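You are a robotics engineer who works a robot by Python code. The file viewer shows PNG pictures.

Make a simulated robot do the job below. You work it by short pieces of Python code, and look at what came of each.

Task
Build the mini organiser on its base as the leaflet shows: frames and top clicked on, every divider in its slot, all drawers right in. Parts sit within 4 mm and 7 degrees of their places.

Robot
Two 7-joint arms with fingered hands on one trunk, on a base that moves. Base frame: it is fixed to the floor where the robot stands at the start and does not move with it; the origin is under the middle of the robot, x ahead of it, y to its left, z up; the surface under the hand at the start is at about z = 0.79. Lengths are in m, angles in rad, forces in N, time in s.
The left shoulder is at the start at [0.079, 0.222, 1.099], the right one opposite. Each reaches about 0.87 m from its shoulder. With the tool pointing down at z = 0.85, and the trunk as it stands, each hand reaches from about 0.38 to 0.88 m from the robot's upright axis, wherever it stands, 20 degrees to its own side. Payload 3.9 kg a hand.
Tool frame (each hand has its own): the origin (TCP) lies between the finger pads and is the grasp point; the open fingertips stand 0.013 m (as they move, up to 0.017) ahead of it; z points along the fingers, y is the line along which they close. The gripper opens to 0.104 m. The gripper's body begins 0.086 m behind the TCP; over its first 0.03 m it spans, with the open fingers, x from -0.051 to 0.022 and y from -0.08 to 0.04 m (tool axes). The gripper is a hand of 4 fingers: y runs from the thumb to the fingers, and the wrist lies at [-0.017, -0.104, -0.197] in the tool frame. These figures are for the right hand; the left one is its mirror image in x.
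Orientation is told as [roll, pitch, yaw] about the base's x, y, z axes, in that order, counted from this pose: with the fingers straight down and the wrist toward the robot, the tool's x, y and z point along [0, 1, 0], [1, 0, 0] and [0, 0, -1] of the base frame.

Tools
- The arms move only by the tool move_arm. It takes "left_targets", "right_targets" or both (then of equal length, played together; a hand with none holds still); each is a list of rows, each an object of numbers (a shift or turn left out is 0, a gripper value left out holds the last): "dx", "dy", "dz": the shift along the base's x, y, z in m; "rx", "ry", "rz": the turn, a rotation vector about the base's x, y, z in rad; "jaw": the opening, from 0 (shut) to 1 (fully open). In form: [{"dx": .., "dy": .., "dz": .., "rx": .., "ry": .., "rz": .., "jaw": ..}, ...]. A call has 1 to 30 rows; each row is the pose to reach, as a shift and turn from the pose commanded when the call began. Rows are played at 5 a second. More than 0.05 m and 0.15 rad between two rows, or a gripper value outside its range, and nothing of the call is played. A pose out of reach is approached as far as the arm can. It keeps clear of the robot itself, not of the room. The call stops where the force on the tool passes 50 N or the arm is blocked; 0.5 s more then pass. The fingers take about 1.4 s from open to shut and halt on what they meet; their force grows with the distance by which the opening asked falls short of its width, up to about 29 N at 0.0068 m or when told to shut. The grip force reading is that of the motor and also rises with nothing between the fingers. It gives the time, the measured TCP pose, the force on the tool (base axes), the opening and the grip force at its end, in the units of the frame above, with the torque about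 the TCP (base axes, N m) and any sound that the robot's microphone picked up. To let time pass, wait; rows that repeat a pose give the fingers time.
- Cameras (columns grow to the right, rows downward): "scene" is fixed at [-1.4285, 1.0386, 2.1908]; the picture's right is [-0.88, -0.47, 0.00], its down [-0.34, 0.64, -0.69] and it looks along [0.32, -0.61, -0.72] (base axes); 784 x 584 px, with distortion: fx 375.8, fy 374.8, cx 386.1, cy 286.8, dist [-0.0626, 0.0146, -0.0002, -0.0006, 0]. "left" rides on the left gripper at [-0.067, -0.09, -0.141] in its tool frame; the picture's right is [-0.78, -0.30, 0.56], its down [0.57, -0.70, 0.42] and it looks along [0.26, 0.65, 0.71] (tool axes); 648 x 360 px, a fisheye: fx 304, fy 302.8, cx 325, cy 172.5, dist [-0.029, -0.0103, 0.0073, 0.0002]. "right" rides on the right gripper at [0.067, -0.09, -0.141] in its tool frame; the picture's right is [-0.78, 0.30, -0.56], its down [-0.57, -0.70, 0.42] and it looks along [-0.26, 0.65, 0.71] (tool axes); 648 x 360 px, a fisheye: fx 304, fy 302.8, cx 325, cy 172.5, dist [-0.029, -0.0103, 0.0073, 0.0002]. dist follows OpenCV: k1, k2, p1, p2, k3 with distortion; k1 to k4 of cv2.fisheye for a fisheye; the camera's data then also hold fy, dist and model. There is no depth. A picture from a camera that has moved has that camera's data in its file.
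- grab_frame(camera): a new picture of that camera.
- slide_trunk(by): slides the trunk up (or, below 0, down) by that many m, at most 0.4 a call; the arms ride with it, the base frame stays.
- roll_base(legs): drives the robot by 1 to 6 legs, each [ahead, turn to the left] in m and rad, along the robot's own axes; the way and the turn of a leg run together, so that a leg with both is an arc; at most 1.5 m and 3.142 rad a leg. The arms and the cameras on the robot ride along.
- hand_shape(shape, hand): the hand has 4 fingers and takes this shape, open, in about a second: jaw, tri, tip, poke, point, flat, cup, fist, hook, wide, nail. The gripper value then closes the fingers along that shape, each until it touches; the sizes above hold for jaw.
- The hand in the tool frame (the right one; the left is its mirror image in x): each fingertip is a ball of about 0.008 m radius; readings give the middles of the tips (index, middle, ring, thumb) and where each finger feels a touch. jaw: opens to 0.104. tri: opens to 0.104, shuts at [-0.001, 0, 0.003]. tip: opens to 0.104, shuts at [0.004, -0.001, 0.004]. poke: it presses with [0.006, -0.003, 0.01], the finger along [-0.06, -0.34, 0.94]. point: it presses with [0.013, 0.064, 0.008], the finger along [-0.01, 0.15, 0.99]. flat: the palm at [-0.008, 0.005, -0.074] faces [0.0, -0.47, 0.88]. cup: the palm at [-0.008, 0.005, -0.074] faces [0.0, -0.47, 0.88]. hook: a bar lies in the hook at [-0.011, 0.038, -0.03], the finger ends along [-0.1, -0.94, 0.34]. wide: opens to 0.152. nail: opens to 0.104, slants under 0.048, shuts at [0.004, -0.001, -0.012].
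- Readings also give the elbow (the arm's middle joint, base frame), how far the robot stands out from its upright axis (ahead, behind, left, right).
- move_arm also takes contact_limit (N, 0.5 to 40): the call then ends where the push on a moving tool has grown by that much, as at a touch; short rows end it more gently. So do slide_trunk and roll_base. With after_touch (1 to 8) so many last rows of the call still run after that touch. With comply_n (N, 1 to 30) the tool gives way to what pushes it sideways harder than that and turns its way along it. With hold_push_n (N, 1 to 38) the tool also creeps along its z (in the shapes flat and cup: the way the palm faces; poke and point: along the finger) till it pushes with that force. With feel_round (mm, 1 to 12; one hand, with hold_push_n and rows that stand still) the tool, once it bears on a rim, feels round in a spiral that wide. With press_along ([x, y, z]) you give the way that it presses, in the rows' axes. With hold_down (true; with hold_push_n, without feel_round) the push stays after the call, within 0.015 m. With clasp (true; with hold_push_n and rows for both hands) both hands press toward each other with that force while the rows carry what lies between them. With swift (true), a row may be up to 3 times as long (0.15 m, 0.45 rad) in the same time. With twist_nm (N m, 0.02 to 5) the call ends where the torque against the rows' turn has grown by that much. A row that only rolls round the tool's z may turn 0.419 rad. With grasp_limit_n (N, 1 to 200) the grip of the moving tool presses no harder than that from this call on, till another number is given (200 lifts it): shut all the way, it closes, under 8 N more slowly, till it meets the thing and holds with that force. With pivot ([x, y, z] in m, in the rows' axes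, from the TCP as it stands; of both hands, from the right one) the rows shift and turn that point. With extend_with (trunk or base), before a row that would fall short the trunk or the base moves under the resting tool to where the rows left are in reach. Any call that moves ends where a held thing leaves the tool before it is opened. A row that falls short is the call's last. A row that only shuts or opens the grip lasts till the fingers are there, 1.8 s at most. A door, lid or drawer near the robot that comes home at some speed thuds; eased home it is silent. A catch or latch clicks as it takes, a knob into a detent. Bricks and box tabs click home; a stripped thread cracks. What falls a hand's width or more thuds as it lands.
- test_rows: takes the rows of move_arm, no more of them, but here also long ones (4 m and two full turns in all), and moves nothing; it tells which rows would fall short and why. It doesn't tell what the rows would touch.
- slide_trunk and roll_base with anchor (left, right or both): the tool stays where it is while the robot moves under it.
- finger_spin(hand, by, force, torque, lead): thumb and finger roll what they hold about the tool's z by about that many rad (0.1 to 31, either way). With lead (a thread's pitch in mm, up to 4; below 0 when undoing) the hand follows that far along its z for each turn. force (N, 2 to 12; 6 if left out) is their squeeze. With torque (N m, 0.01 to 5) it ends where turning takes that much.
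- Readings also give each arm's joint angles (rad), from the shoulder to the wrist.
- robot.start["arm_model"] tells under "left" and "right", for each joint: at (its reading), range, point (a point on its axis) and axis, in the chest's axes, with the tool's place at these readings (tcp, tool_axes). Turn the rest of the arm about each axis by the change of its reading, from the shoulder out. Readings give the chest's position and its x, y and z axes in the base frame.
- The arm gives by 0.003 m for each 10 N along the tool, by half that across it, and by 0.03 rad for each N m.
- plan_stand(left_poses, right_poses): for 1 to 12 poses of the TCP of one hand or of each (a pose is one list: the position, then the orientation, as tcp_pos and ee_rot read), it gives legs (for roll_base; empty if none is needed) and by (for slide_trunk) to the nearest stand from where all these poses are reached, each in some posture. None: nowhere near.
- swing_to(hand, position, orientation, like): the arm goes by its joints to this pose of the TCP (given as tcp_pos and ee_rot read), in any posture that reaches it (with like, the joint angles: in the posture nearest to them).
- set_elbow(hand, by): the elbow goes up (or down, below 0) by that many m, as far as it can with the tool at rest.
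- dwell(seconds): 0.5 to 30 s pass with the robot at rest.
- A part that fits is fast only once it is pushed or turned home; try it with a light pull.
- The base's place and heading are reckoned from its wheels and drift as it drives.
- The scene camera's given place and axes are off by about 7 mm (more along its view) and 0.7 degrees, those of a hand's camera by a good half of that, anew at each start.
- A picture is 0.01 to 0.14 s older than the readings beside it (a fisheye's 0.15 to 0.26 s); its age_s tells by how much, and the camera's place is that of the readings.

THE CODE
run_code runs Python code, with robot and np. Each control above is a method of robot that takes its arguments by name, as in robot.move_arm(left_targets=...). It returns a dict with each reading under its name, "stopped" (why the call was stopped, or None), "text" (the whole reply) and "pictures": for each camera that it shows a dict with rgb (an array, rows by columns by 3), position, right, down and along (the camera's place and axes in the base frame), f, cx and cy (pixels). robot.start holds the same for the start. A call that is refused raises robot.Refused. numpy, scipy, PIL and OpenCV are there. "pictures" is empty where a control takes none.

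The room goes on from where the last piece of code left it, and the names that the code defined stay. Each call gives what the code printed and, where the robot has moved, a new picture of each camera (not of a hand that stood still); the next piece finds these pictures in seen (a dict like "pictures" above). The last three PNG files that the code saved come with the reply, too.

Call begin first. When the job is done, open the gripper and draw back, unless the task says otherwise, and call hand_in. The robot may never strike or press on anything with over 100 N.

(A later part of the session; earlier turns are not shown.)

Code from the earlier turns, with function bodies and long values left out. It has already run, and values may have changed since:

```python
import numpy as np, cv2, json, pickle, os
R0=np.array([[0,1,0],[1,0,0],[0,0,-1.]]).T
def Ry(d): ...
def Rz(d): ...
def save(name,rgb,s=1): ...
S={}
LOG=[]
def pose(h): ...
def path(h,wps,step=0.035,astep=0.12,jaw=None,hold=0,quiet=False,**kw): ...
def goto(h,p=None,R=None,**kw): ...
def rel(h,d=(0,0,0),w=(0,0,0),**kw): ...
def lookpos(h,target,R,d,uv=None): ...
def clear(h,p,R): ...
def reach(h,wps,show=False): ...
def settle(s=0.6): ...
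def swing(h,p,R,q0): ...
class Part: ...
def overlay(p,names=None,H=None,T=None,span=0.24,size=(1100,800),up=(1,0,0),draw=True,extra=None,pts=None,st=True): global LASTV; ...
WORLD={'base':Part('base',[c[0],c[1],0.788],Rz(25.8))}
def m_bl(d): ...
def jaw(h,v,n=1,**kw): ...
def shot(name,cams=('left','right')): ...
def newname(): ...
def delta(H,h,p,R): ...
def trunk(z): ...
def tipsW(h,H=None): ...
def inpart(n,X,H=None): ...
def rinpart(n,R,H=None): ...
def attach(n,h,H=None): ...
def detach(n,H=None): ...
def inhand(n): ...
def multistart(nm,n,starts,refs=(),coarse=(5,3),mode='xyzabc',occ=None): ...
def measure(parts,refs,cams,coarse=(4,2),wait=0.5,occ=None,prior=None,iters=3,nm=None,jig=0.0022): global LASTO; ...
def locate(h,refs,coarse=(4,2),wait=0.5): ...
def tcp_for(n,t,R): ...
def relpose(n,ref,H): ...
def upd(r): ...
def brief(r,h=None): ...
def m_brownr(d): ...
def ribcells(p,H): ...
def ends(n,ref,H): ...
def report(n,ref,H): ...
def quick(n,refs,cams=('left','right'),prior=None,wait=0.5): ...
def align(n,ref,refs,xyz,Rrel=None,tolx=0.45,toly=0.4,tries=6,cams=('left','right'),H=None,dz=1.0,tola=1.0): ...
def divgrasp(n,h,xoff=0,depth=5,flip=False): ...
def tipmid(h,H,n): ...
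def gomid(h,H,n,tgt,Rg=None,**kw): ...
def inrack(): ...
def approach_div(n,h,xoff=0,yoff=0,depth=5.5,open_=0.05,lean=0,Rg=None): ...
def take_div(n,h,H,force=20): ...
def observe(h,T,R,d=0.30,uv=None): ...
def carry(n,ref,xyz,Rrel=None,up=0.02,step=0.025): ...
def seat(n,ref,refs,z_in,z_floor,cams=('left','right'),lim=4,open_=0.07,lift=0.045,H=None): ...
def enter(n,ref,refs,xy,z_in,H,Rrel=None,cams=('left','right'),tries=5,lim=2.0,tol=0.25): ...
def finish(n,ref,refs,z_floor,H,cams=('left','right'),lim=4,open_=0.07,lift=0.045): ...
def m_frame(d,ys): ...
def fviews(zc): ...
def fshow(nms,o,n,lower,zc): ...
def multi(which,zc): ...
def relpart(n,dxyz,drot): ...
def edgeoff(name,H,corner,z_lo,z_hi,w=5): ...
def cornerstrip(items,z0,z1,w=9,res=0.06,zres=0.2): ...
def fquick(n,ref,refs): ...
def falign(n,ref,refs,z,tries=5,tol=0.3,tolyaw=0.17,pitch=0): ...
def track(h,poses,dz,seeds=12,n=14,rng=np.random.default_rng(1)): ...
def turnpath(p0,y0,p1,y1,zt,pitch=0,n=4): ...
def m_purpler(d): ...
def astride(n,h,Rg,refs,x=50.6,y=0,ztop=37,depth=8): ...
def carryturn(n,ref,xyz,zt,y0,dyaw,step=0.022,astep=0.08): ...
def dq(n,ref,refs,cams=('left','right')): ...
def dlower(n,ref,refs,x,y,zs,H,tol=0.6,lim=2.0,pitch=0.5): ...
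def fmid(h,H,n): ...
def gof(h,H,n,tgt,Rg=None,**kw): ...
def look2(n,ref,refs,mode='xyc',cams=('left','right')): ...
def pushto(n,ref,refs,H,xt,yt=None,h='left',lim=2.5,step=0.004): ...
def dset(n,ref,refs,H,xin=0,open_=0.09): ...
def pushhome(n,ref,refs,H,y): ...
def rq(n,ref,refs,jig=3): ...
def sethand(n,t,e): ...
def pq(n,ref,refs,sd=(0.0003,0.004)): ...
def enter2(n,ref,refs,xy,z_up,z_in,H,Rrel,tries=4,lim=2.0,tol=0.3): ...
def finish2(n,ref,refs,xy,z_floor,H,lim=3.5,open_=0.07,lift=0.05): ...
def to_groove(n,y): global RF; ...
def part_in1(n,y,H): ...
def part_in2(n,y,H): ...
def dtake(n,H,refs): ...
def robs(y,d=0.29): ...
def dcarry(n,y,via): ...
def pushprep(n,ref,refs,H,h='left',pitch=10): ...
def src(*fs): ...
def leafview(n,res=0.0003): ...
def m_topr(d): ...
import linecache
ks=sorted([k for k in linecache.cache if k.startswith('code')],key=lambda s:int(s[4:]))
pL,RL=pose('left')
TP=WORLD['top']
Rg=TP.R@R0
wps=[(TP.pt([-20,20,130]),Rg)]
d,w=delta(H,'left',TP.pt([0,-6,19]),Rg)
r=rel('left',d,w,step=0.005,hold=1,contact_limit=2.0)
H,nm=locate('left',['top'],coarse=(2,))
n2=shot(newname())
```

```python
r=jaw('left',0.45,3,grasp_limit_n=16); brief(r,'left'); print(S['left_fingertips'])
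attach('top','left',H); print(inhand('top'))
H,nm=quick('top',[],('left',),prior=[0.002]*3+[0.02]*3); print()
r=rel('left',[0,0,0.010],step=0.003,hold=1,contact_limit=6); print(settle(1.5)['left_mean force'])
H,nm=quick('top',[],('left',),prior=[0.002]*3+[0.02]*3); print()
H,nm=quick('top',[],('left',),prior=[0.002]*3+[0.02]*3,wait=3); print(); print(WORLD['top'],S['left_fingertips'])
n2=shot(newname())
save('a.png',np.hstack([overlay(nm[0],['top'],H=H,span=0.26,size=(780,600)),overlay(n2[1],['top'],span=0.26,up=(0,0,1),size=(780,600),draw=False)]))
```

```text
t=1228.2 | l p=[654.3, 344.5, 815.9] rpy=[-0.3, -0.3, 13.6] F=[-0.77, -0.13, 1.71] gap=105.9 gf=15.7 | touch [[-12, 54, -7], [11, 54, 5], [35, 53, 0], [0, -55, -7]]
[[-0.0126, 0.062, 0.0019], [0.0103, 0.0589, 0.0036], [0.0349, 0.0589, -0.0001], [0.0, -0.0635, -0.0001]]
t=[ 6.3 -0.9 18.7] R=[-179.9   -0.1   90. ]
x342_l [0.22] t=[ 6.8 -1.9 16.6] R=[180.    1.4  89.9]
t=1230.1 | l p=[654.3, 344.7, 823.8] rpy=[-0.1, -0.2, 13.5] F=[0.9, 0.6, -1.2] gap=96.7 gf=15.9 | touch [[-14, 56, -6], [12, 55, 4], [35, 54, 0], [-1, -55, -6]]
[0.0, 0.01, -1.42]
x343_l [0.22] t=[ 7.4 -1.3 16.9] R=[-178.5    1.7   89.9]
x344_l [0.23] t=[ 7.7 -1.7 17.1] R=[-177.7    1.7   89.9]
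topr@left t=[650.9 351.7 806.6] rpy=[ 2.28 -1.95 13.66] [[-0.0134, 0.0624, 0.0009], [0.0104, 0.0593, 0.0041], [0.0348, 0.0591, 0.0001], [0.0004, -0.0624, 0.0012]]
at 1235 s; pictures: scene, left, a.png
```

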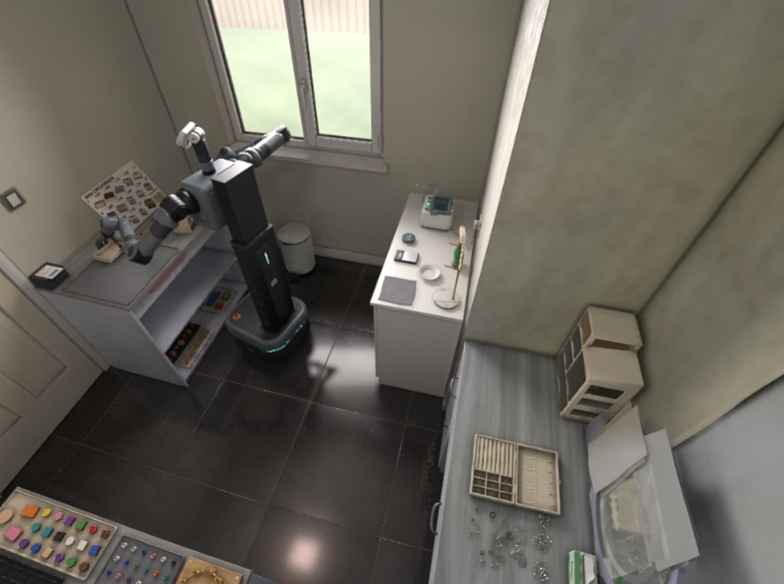

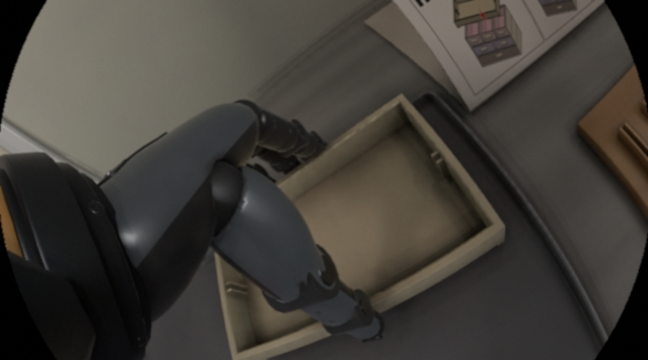

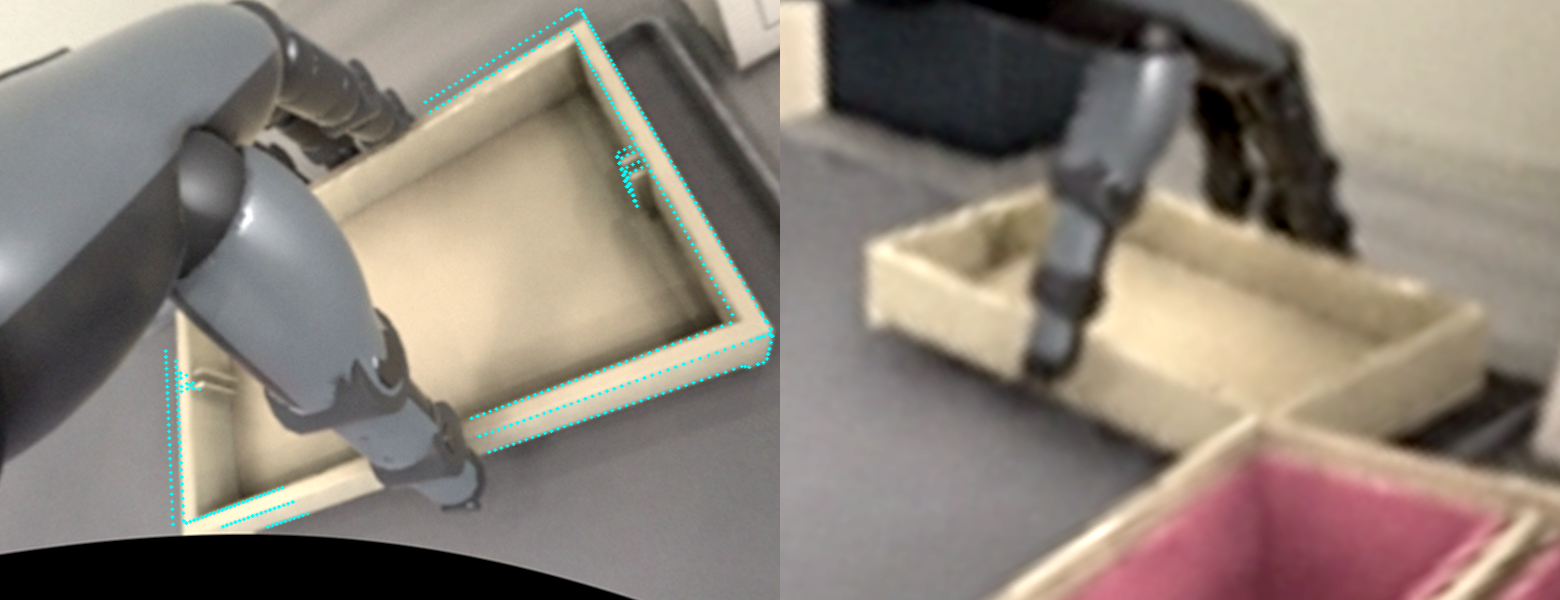

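```python
jaw('left',0.45,2,grasp_limit_n=22); settle(1.5); n3=shot(newname()); settle(4); n4=shot(newname())
for x in ['x342_l','x343_l','x344_l',n3[0],n4[0]]:
    sethand('top',[6.3,-2.5,20.5],[180,0,90])
    H,_=measure({'top':'xyzabc'},[],('left',),nm=[x],jig=6,coarse=(6,3)); print(inhand('top'))
save('a.png',overlay(n4[0],['top'],H=H,span=0.26,size=(1000,750))); brief(S,'left')
```

```text
measure ['x342_l'] [(336, 0.15)] shift [[0.0, 0.0, 0.0]] 323 323 323 323 241 323 290 323 240 304
   top [650.9 350.5 795.4] [ 0.19 -0.61 13.67] moved [0.1 1.5 0.8] [-0.6  0.5 -0.1] se [0.  0.1 0.1 1.7 1.5 0.5]
t=[ 6.4 -1.  21.3] R=[-179.5    0.6   89.9]
measure ['x343_l'] [(349, 0.16)] shift [[0.0, -0.0, -0.0]] 320 320 320 320 288 204 206 320 289 320
   top [651.8 350.6 802.3] [ 1.93 -1.26 13.84] moved [0.7 2.2 1.3] [-1.   2.  -0.3] se [0.  0.1 0.1 1.6 1.4 0.5]
t=[ 7.  -0.3 21.8] R=[-178.     1.    89.7]
measure ['x344_l'] [(349, 0.17)] shift [[-0.0, 0.0, -0.0]] 322 322 322 322 222 302 302 322 209 322
   top [651.2 350.8 802. ] [ 2.77 -1.18 13.85] moved [1.  1.6 1.6] [-0.9  2.8 -0.3] se [0.  0.1 0.1 1.7 1.5 0.5]
t=[ 7.3 -0.9 22.1] R=[-177.2    0.9   89.7]
measure ['x346_l'] [(355, 0.16)] shift [[0.0, -0.0, 0.0]] 250 320 320 320 320 320 176 320 320 320
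   top [650.8 351.6 801.4] [ 3.78 -0.78 13.46] moved [1.8 1.5 2.2] [-0.5  3.9  0.1] se [0.  0.1 0.1 1.7 1.6 0.5]
t=[ 8.1 -1.  22.7] R=[-176.1    0.5   90.1]
measure ['x347_l'] [(349, 0.14)] shift [[0.0, 0.0, 0.0]] 250 317 317 317 283 297 317 317 317 317
   top [650.2 351.3 801.4] [ 3.74 -0.81 13.65] moved [1.7 0.8 2.1] [-0.6  3.8 -0.1] se [0.  0.1 0.1 1.7 1.6 0.5]
t=[ 8.  -1.7 22.6] R=[-176.2    0.6   89.9]
t=1241.5 | l p=[654.2, 344.6, 823.7] rpy=[-0.1, -0.2, 13.5] F=[0.1, 0.03, -1.24] gap=103.6 gf=21.8 | touch [[-11, 54, -4], [11, 53, 4], [35, 53, 0], [0, -56, -5]] | arm_model={'left': {'at': [0.4283, 1.34163, 0.22602, 2.19109, 1.33518, -1.71758, 0.6648], 'range': [[-1.15192, 2.96706], [-0.40143, 2.56563], [-2.56563, 2.56563], [0.03491, 2.51327], [-2.86234, 2.86234], [-2.00713, 2.00713], [-3.00197, 3.00197]], 'point': [[0.0698, 0.1535, 0.0001], [0.0783, 0.2224, 0.0019], [0.0965, 0.3057, -0.014], [0.163, 0.4982, -0.0337], [0.2403, 0.4539, 0.0359], [0.3943, 0.361, 0.1945], [0.4274, 0.361, 0.1506]], 'axis': [[0.0001, -0.9553, -0.2956], [0.9096, -0.1228, 0.397], [-0.2097, -0.9604, 0.1835], [0.5535, -0.2713, -0.7874], [-0.5339, 0.61, -0.5855], [-0.4924, -0.7872, -0.3712], [-0.6019, -0.0001, 0.7986]], 'slides': [False, False, False, False, False, False, False], 'tcp': [0.4988, 0.3442, -0.002], 'tool_axes': [[-0.0003, 1.0, -0.0001], [1.0, 0.0003, 0.0001], [0.0001, -0.0001, -1.0]]}, 'right': {'at': [1.39958, 1.03917, -0.69167, 1.73137, -1.93976, 1.70815, -2.27748], 'range': [[-1.15192, 2.96706], [-0.40143, 2.56563], [-2.56563, 2.56563], [0.03491, 2.51327], [-2.86234, 2.86234], [-2.00713, 2.00713], [-3.00197, 3.00197]], 'point': [[0.0698, -0.1536, 0.0001], [0.09, -0.2181, 0.0163], [0.1532, -0.2772, 0.0232], [0.3171, -0.3955, 0.0545], [0.3882, -0.3303, 0.1135], [0.4507, -0.1157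, 0.2004], [0.4838, -0.1157, 0.1565]], 'axis': [[-0.0001, -0.9554, 0.2954], [-0.1702, -0.2911, -0.9414], [0.7282, -0.6808, 0.0789], [-0.4027, -0.3319, 0.853], [0.4311, 0.7533, 0.4967], [-0.6078, 0.6493, -0.4572], [0.6015, 0.0007, -0.7988]], 'slides': [False, False, False, False, False, False, False], 'tcp': [0.5551, -0.0988, 0.0039], 'tool_axes': [[-0.0005, 1.0, 0.0004], [1.0, 0.0005, -0.0003], [-0.0003, 0.0004, -1.0]]}} | right hand out of reach, approached as far as the arm can=row 7 (row 7: joint 4 at its end (1 is at the shoulder); short by 0.016 m and 0.087 rad) | left hand out of reach, approached as far as the arm can=row 7 (row 7: joint 1, 4 at its end (1 is at the shoulder); short by 0.012 m and 0.0 rad) | heard=snap
at 1242 s; pictures: scene, left, a.png
```

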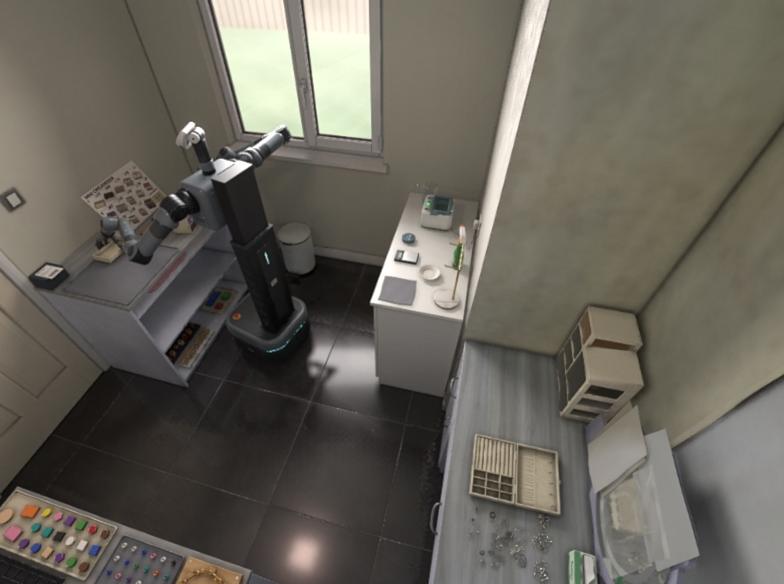

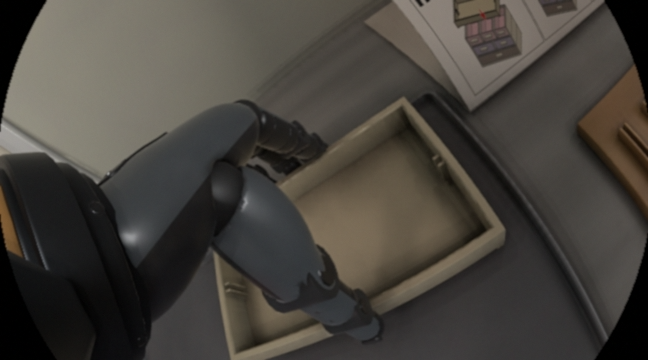

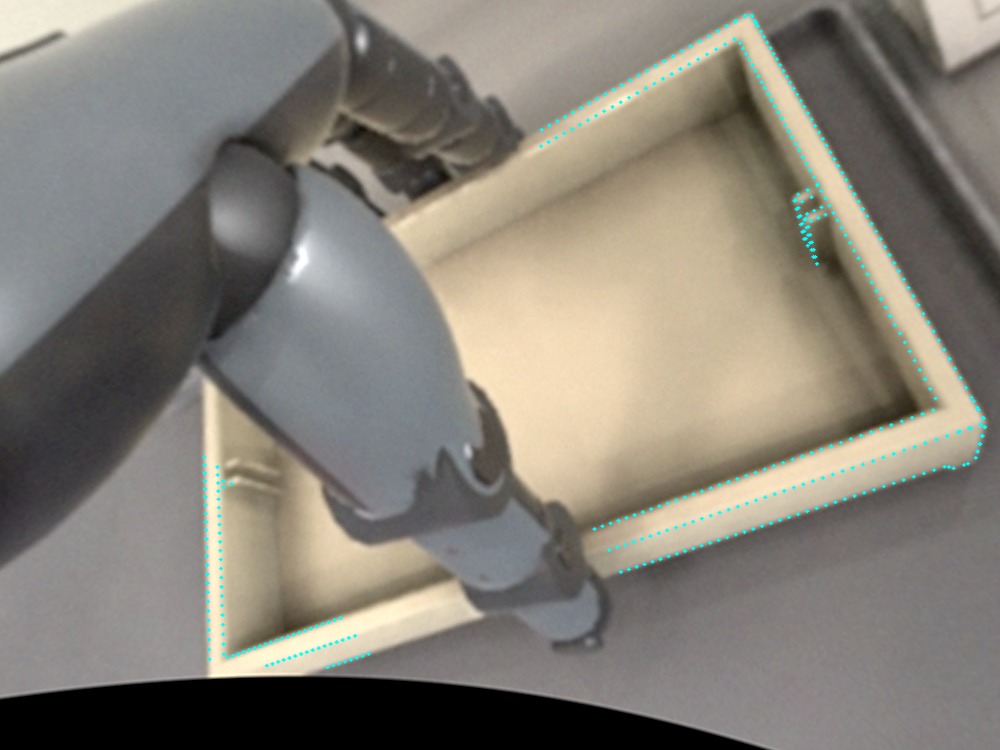

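```python
for k in ['heard','left hand out of reach, approached as far as the arm can','right hand out of reach, approached as far as the arm can','arm_model']: S.pop(k,None)
r=rel('left',[0,0,-0.0065],[np.radians(-2.5)*np.cos(np.radians(13.6)),np.radians(-2.5)*np.sin(np.radians(13.6)),0],step=0.002,hold=1,contact_limit=3)
H,nm=measure({'top':'xyzabc'},[],('left',),jig=2); print(inhand('top'))
detach('top',H)
r=jaw('left',0.85,3); brief(r,'left')
r=rel('left',[0,0,0.05],step=0.01,hold=1,contact_limit=3)
t=WORLD['top'].t; WORLD['top']=Part('topr',[t[0],t[1],0.7955],Rz(13.6))
H,nm=measure({'top':'xyc'},[],('left',),jig=3)
save('a.png',overlay(nm[0],['top'],H=H,span=0.26,size=(900,650)))
```

```text
t=1243.2 | STOP: stopped in row 5 (left hand): the force on the tool changed by as much as was asked; the commanded pose now li | l p=[655.1, 345.2, 818.1] rpy=[-2.7, -0.2, 13.5] F=[0.3, 1.0, 1.1] gap=103.6 gf=22.1 | touch [[-12, 54, -4], [11, 53, 4], [35, 53, 0], [0, -56, -5]]
measure ['x348_l'] [(344, 0.15)] shift [[0.0, 0.0, 0.0]] 316 316 316 316 162 283
   top [651.4 350.2 795.4] [ 0.15 -0.65 13.57] moved [-0.3  0.   0. ] [ 0.  -0.9  0.1] se [0.  0.1 0.1 1.8 1.6 0.5]
t=[ 7.7 -1.6 22.7] R=[-177.1    0.5   90. ]
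t=1245.5 | l p=[655.2, 345.1, 817.9] rpy=[-2.6, -0.2, 13.6] F=[0.11, 0.15, -0.02] gap=129.2 gf=0.1
t=1248.0 | l p=[653.7, 345.2, 867.5] rpy=[-2.6, -0.3, 13.6] F=[0.2, -0.5, 0.4] gap=129.2 gf=0.1
measure ['x349_l'] [(299, 0.21)] shift [[0.0, 0.0, -0.0]] 255 255 255 255 255 255 255
   top [650.  350.1 795.5] [ 0.    0.   13.49] moved [-1.5 -0.1  0. ] [ 0.   0.  -0.1] se [1.  1.  0.  0.  0.  1.5]
at 1248 s; pictures: scene, left, a.png
```

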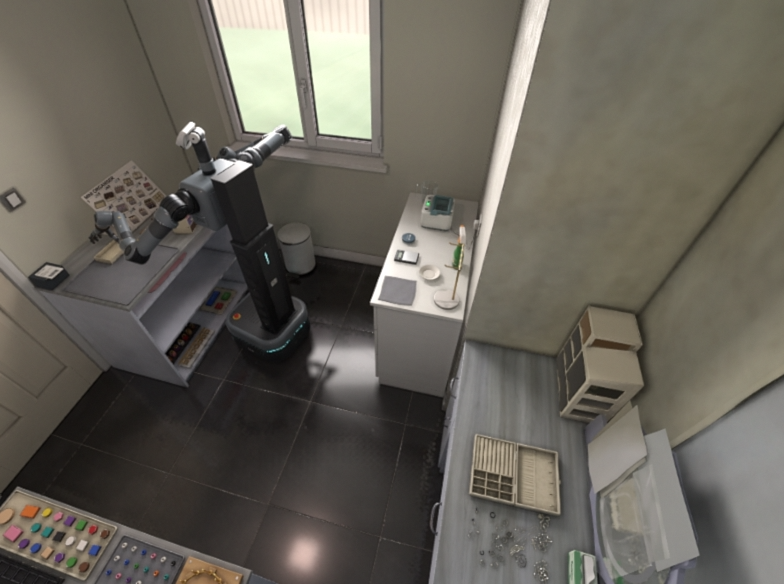

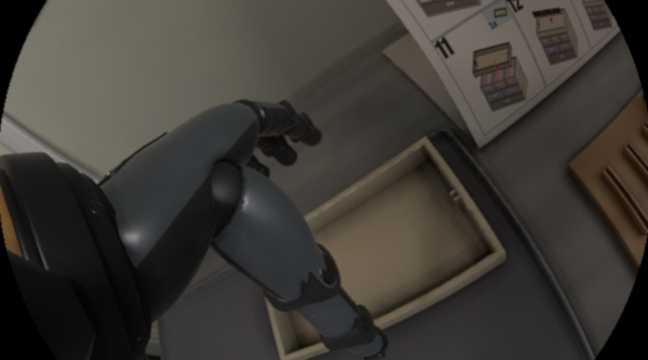

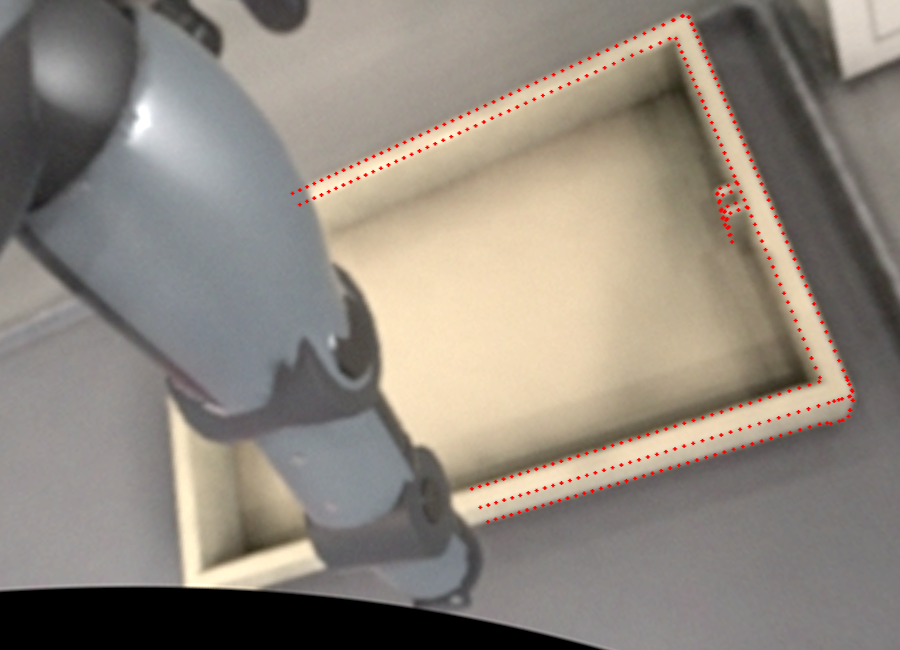

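```python
print([k for k in LOG[-3].keys() if 'left' in k])
last=-100
for e in LOG:
    tk=[k for k in e if k.startswith('left') and 'touch' in k]
    if tk and e['left_grip_force']>20 and e['clock']-last>25:
        last=e['clock']; print(round(e['clock']),e['left_shape'],np.round(np.degrees(e['left_ee_rot'])),e['left_grip_force'],[None if t is None else np.round(np.array(t)*1000).tolist() for t in e[tk[0]]] if isinstance(e[tk[0]],list) else e[tk[0]],np.round(np.array(e['left_fingertips'])*1000).astype(int).tolist())
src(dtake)
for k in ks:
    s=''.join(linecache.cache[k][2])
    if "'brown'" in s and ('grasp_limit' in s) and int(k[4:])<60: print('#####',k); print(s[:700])
```

```text
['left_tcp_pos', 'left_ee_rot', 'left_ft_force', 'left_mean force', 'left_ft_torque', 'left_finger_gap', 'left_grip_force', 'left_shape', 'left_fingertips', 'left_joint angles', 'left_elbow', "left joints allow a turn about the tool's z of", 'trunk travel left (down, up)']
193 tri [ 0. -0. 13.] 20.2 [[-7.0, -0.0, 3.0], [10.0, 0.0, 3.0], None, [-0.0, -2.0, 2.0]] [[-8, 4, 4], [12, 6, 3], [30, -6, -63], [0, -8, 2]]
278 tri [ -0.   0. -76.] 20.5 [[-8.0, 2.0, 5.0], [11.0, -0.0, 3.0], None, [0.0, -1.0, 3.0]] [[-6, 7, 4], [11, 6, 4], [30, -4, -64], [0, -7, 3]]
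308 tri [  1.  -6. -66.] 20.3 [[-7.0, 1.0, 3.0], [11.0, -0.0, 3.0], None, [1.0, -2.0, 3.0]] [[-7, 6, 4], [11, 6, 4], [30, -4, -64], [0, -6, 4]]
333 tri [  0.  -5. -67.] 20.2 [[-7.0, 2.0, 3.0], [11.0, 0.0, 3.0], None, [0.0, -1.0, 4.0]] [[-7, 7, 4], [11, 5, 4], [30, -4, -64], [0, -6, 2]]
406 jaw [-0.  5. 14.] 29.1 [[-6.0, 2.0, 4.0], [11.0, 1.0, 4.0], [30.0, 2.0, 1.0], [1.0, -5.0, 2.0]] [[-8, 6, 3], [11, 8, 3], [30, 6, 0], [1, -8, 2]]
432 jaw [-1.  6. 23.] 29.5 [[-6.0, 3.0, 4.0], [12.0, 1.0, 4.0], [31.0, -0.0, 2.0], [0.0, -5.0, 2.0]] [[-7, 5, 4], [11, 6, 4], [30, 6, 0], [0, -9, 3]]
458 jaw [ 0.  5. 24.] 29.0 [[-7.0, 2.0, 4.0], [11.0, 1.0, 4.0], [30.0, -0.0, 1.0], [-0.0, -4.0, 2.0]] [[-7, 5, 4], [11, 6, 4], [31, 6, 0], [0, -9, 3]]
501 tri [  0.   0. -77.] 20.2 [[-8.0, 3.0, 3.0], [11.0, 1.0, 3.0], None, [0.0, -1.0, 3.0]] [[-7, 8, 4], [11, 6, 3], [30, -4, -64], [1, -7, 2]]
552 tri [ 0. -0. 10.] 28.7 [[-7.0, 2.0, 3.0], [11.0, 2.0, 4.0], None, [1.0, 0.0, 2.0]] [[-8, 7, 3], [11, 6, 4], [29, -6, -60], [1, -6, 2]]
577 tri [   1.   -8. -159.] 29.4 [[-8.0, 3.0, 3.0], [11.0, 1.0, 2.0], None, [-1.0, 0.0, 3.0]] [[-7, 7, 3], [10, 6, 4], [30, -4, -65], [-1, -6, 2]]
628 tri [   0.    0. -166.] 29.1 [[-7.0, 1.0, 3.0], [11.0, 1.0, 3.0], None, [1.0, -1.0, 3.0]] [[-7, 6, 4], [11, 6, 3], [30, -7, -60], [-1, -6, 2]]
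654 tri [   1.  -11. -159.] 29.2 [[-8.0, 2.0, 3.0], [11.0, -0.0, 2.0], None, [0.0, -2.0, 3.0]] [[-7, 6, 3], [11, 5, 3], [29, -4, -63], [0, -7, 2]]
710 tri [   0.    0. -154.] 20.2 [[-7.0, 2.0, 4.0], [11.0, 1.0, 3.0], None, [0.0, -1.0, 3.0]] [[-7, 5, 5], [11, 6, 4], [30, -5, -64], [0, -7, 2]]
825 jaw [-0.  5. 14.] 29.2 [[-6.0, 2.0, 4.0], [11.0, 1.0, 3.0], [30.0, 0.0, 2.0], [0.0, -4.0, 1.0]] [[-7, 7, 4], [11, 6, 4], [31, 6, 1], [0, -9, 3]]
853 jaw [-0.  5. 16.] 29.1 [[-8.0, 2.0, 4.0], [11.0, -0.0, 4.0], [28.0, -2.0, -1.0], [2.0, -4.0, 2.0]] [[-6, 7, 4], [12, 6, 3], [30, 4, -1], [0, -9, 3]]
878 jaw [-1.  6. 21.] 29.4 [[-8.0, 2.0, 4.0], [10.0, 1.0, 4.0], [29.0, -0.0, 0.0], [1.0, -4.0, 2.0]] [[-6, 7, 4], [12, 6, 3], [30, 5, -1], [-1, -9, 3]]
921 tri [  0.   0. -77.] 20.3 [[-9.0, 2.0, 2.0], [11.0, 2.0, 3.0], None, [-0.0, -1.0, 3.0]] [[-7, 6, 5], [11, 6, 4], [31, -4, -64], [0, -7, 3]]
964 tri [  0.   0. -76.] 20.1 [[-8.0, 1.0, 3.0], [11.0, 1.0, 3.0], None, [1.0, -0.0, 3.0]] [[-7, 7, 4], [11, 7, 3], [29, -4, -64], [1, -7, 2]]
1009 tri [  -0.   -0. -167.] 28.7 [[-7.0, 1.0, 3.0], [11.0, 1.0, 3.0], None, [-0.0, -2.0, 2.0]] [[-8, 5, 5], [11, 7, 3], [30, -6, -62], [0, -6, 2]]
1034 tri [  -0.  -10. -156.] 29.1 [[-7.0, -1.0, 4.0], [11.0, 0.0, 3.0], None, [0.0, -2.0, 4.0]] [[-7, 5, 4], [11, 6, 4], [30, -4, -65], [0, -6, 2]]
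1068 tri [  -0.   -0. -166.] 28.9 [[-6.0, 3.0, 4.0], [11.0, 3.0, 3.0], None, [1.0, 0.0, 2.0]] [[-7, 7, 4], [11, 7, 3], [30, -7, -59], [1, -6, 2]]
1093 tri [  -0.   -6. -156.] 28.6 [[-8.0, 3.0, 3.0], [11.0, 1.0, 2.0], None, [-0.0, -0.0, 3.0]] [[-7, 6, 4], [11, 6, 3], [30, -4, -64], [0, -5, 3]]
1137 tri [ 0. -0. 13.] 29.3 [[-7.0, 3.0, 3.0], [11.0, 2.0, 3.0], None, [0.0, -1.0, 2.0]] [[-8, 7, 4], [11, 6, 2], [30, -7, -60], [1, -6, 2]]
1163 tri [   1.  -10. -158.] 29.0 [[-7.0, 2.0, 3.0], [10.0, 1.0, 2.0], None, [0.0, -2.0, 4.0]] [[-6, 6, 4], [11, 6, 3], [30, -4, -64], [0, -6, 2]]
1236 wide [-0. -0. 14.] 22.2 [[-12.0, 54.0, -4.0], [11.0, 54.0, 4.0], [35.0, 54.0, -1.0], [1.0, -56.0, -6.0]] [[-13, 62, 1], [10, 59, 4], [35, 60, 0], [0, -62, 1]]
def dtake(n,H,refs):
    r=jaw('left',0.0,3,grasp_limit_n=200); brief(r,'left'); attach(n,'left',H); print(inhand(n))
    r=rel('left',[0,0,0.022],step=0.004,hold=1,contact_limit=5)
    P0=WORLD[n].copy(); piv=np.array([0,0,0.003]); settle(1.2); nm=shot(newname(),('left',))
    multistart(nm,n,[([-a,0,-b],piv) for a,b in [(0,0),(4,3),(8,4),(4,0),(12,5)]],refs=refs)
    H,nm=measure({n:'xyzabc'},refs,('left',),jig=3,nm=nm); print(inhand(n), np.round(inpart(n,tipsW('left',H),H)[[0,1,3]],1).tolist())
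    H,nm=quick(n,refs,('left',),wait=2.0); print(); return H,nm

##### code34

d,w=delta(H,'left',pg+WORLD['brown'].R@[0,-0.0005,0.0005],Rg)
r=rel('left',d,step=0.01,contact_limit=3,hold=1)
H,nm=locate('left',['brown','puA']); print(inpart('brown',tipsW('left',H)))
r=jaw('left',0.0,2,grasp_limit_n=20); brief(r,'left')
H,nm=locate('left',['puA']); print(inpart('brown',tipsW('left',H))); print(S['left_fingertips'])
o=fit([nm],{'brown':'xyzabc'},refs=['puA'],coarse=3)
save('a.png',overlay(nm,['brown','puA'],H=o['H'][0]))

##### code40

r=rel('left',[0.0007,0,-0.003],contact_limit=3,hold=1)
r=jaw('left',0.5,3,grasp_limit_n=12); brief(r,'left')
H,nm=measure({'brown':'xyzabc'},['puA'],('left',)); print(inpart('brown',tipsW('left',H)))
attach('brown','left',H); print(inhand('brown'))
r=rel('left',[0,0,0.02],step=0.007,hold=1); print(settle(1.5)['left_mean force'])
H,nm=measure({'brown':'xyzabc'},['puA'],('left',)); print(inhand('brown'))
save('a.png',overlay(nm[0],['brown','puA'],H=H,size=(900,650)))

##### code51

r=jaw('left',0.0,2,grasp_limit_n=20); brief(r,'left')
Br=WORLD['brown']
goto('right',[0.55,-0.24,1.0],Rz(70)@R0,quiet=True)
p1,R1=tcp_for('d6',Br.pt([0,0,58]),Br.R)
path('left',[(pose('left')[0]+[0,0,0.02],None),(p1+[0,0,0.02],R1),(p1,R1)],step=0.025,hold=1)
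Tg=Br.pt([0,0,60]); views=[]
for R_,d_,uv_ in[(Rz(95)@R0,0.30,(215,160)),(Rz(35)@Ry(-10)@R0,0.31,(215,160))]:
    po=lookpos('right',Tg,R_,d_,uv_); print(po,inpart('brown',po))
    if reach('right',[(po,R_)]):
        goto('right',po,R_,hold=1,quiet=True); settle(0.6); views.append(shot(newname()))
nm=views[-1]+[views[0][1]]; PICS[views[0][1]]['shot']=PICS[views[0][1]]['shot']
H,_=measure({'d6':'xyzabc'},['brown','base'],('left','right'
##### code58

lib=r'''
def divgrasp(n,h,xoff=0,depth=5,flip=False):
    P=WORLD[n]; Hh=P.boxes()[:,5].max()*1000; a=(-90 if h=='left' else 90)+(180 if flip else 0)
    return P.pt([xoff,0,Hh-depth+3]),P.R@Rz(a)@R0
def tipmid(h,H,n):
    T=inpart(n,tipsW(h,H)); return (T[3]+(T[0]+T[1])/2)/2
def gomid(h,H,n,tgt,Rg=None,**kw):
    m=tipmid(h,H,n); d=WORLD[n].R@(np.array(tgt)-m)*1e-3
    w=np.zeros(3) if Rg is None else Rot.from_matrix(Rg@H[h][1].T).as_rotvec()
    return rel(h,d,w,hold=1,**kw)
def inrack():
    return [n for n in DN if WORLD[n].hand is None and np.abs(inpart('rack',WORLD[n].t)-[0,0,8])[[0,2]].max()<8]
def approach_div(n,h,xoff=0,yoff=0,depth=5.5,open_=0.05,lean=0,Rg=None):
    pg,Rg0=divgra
at 1248 s; pictures: none, as the robot has not moved
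```

```python
TP=WORLD['top']; Rg=TP.R@Ry(5)@R0
goto('left',TP.pt([10,-7,110]),Rg,step=0.02,hold=1,quiet=True)
r=upd(robot.hand_shape(shape='jaw',hand='left')); r=jaw('left',0.16,2); brief(r,'left')
pg=TP.pt([52.5,-7,20]); print(clear('left',pg,Rg),clear('left',pg+[0,0,0.07],Rg))
assert reach('left',[(pg+[0,0,0.07],Rg),(pg,Rg)]); goto('left',pg+[0,0,0.07],Rg,quiet=True)
H,nm=astride('top','left',Rg,['top'],x=52.4,y=-7,ztop=28.1,depth=10.5)
print(np.round(inpart('top',tipsW('left',H)),1),S['left_joint angles'])
save('a.png',overlay(nm,['top'],H=H,span=0.26,size=(900,700)))
```

```text
t=1252.7 | l p=[662.1, 345.5, 907.2] rpy=[-0.1, 4.9, 13.7] F=[0.09, -0.07, 0.0] gap=15.2 gf=0.1
(np.float64(0.09346651760303794), np.float64(0.7970089829168246)) (np.float64(0.09886678098655408), np.float64(0.8670089829168246))
locate x350_l 250 rms 0.18 shift [-0.7 -0.6  0.8] [0.18 0.1  0.06] 244 244
locate x351_l 245 rms 0.14 shift [-0.7 -1.2 -0.2] [ 0.16 -0.01  0.12] 252 252
  mid [52.9214 -6.9321 38.785 ] gap 0.0153
t=1259.0 | l p=[704.1, 354.8, 815.1] rpy=[0.1, 4.8, 13.6] F=[-0.1, 0.9, 0.2] gap=15.3 gf=0.0
locate x352_l 264 rms 0.14 shift [-0.3 -0.2  0.8] [0.03 0.02 0.06] 266 278
  mid [52.6292 -7.2054 16.8941] [0.0938 4.8225 0.2144]
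[[ 69.1 -16.4  15.7]
 [ 68.8   2.7  14.5]
 [ 69.2  23.3  18.7]
 [ 36.3  -7.6  18.7]] [0.642, 0.696, -0.536, 1.194, 0.576, -1.068, 0.632]
at 1259 s; pictures: scene, left, a.png
```

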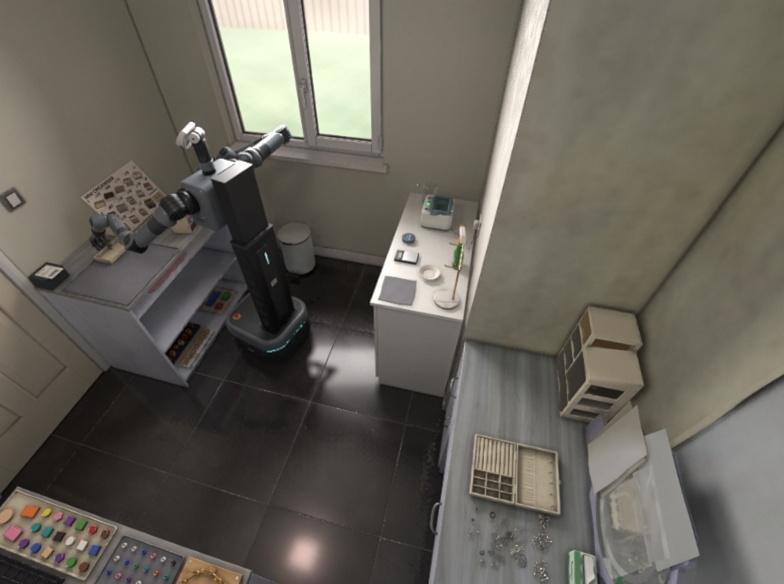

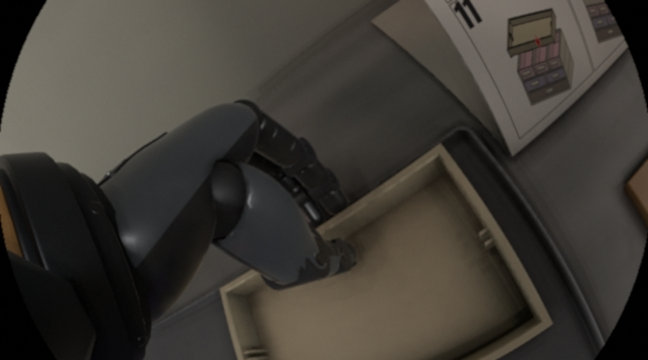

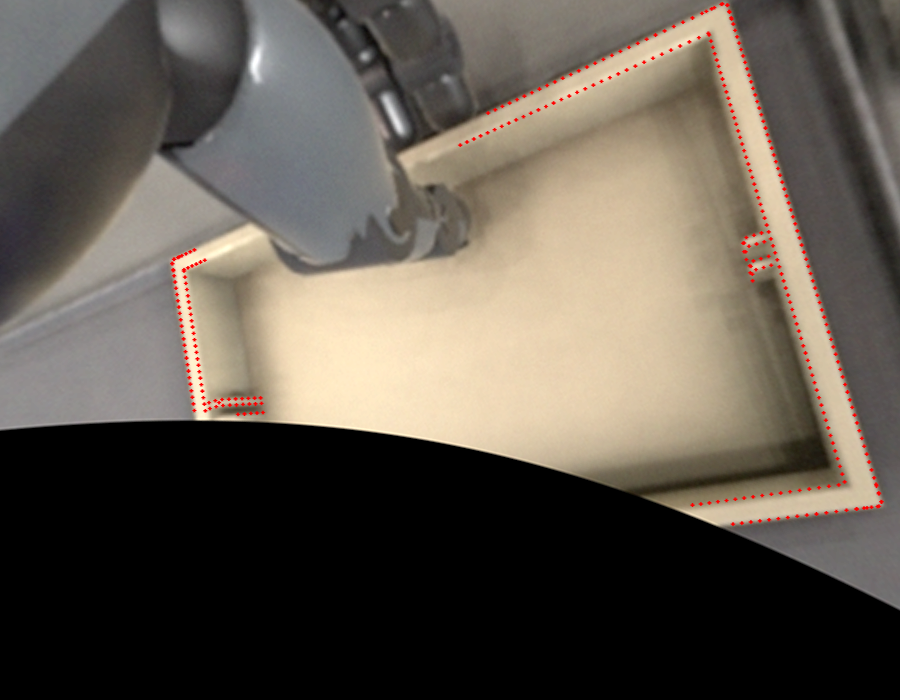

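```python
r=jaw('left',0.0,3,grasp_limit_n=200); brief(r,'left'); attach('top','left',H); print(inhand('top'))
r=rel('left',[0,0,0.018],step=0.004,hold=1,contact_limit=6)
settle(1.5); nm=shot(newname(),('left',))
multistart(nm,'top',[([-a,0,-b],np.array([0,0,0.003])) for a,b in [(0,0),(3,3),(6,4),(3,0),(0,5),(-3,3),(3,-3)]])
H,nm=measure({'top':'xyzabc'},[],('left',),jig=4,nm=nm); print(inhand('top'))
H,nm=quick('top',[],('left',),wait=3,prior=[0.001]*3+[0.02]*3); print()
H,nm=quick('top',[],('left',),wait=3,prior=[0.001]*3+[0.02]*3); print(); print(WORLD['top'])
save('a.png',overlay(nm[0],['top'],H=H,span=0.26,size=(900,700)))
```

```text
t=1260.9 | l p=[704.5, 355.3, 815.8] rpy=[0.2, 4.8, 13.5] F=[0.1, -0.16, -0.01] gap=0.0 gf=29.3 | touch [[-8, 3, 3], [12, 1, 3], [30, 0, 1], [1, -3, 2]]
t=[  8.5 -51.6  25. ] R=[179.9   4.8  90.2]
t=1262.3 | l p=[704.3, 354.9, 834.3] rpy=[0.2, 4.7, 13.6] F=[-0.7, 0.1, -1.7] gap=0.0 gf=28.7 | touch [[-9, 3, 4], [11, 2, 4], [29, -1, 1], [1, -4, 2]]
multistart [(362, [-3, 0, -3]), (362, [0, 0, -5]), (362, [-6, 0, -4]), (362, [3, 0, -3]), (142, [0, 0, 0])]
measure ['x353_l'] [(289, 0.13)] shift [[0.0, 0.0, 0.0]] 298 298 298 298 227 278 253 298
   top [651.6 345.7 814. ] [ 0.05 -0.19 18.55] moved [ 0. -0. -0.] [ 0. -0.  0.] se [0.  0.1 0.1 4.2 1.  0.7]
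t=[  3.7 -52.   24.5] R=[179.6   4.9  85.1]
x354_l [0.14] t=[  3.3 -52.1  24.5] R=[180.    4.8  84.5]
x355_l [0.15] t=[  3.3 -52.1  24.6] R=[-179.8    4.9   84.4]
topr@left t=[651.3 344.9 813.8] rpy=[ 0.66 -0.27 19.2 ]
at 1270 s; pictures: scene, left, a.png
```

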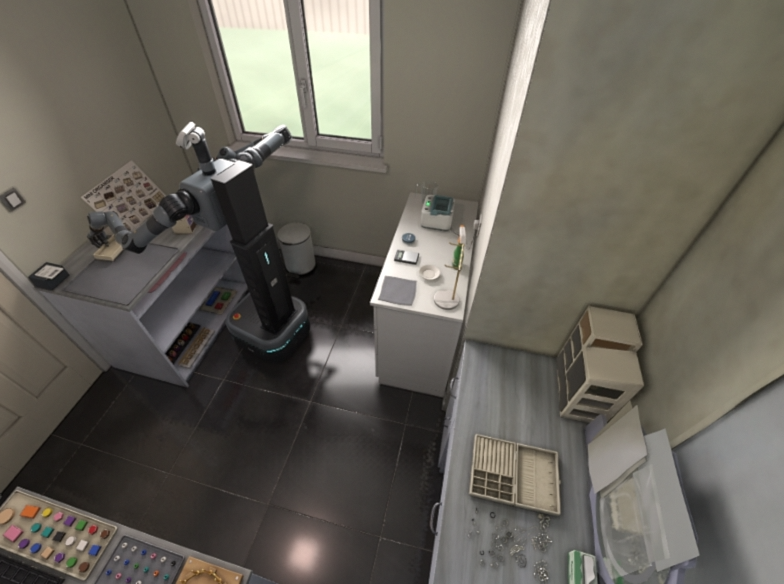

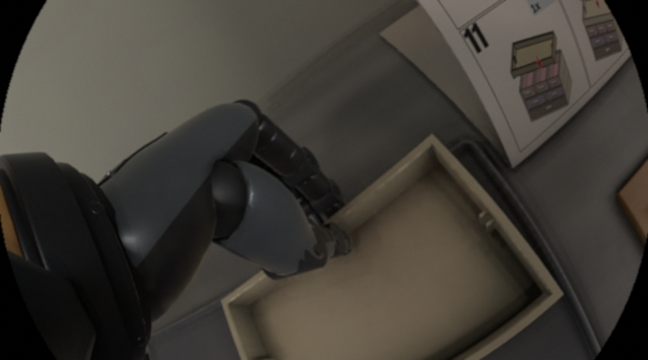

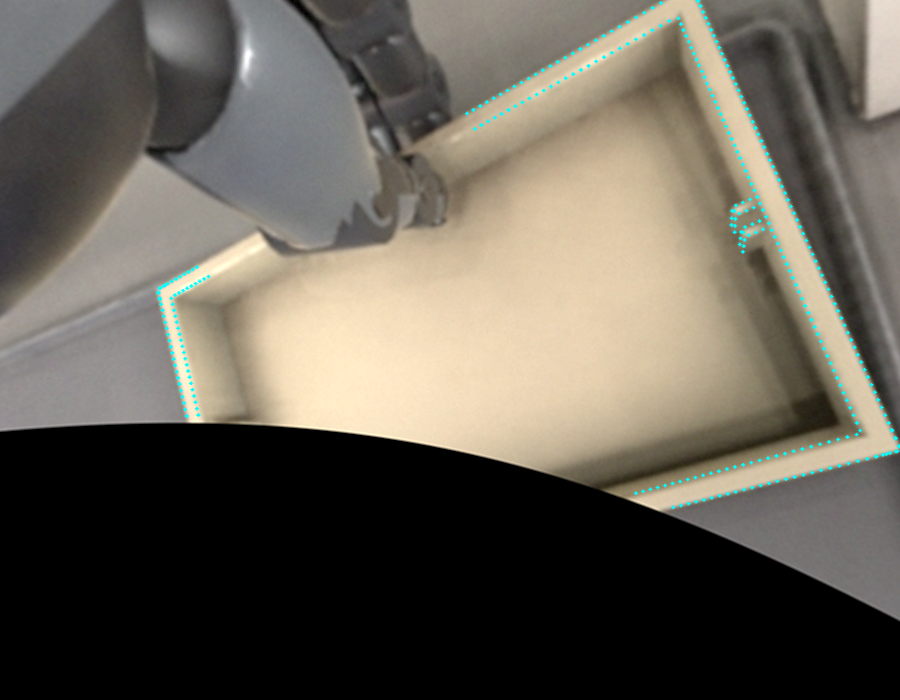

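```python
p0,Rn=pose('left'); wps=[(p0+[-0.01,0,0.05],Rn),([0.58,0.28,0.9],Rn)]; assert reach('left',wps); path('left',wps,step=0.02,quiet=True)
trunk(0.27)
F3=WORLD['f3']
p1,R1=tcp_for('top',F3.pt([0,0,46.2+18]),F3.R); print(p1,pose('left')[0],pose('right')[0])
wps=[([p1[0],p1[1]+0.12,1.02],R1),(p1+[0,0,0.03],R1),(p1,R1)]; assert reach('left',wps+[(p1-[0,0,0.022],R1)]); path('left',wps,step=0.02,astep=0.06,hold=1); print(S['left_joint angles'])
for k,(T_,R_,d_,uv_) in fviews(137).items():
    po=lookpos('right',T_,R_,d_,uv_); print(k,po,inpart('base',po),reach('right',[(po,R_)]))
```

```text
trunk [0.0002, -0.0002, 1.3668] None
[ 0.522  -0.0188  0.9658] [0.5814 0.2803 1.075 ] [ 0.405  -0.1889  1.1872]
t=1279.2 | l p=[521.6, -19.1, 966.1] rpy=[-0.6, 4.8, 19.9] F=[0.7, -0.1, -1.5] gap=0.0 gf=29.2 | touch [[-8, 3, 5], [10, 1, 4], [29, -1, 0], [2, -3, 2]]
[0.536, 0.255, -1.031, 1.656, 0.024, -1.625, 1.491]
side [ 0.5957 -0.1575  0.9786] [  59.9509 -165.2066  186.16  ] True
diag [ 0.5035 -0.2124  0.9865] [ -46.939  -174.7718  194.1148] True
front [ 0.417  -0.2237  0.9901] [-129.834  -147.5681  197.6654] True
at 1279 s; pictures: scene, right, left
```

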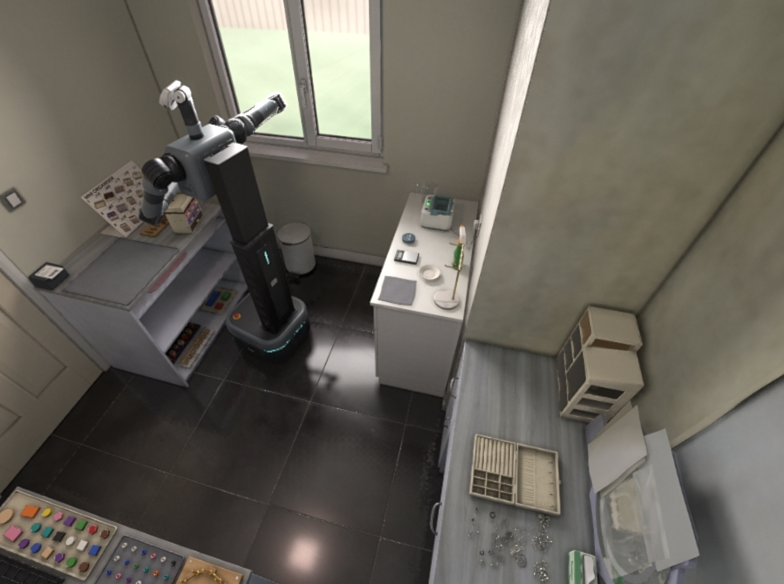

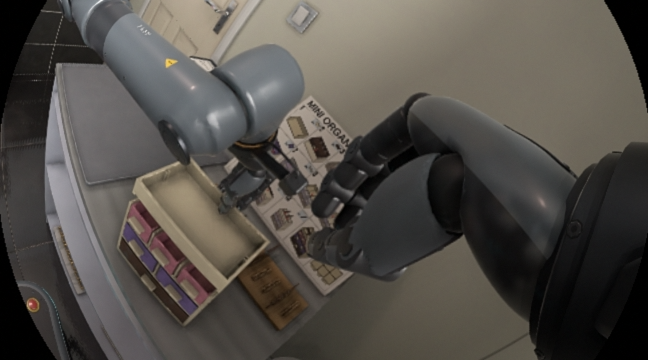

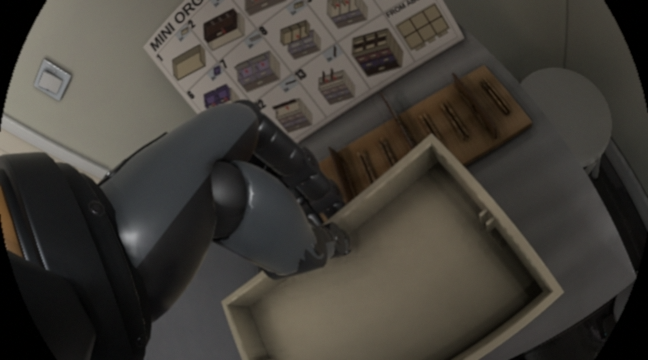

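```python
v=multi(['front','side'],137); print(v)
RF=['f3','f2','base','k1','k2','k3','puA','puB','brown']
H,_=measure({'top':'xyzabc'},RF,('left',),nm=v,jig=4); o=LASTO
for i,n in enumerate(v): print(n,[np.round(x,2) for x in relpose('top','f3',o['H'][i])])
print(inhand('top'))
save('a.png',fshow(v,o,'top','f3',143))
```

```text
['x356_l', 'x356_r', 'x357_l', 'x357_r']
measure ['x356_l', 'x356_r', 'x357_l', 'x357_r'] [(298, 0.18), (531, 0.19), (299, 0.18), (507, 0.21)] shift [[-1.4, -2.1, -0.9]] 1276 1326 1326 1326 1246 1212 1173 1074
   top [469.3 -36.9 945.3] [-0.04 -0.96 25.99] moved [-0.4  0.2  0.8] [-0.8  0.1 -0.5] se [0.  0.  0.1 1.2 0.6 0.4]
x356_l [array([-2.39, -0.51, 64.07]), array([ 0.08, -0.85,  0.49])]
x356_r [array([-2.39, -0.51, 64.07]), array([ 0.08, -0.85,  0.49])]
x357_l [array([-1.85, -1.85, 63.77]), array([-0.04, -0.96,  0.4 ])]
x357_r [array([-1.85, -1.85, 63.77]), array([-0.04, -0.96,  0.4 ])]
t=[  2.9 -51.9  25.3] R=[-179.9    5.8   83.9]
at 1285 s; pictures: scene, right, a.png
```

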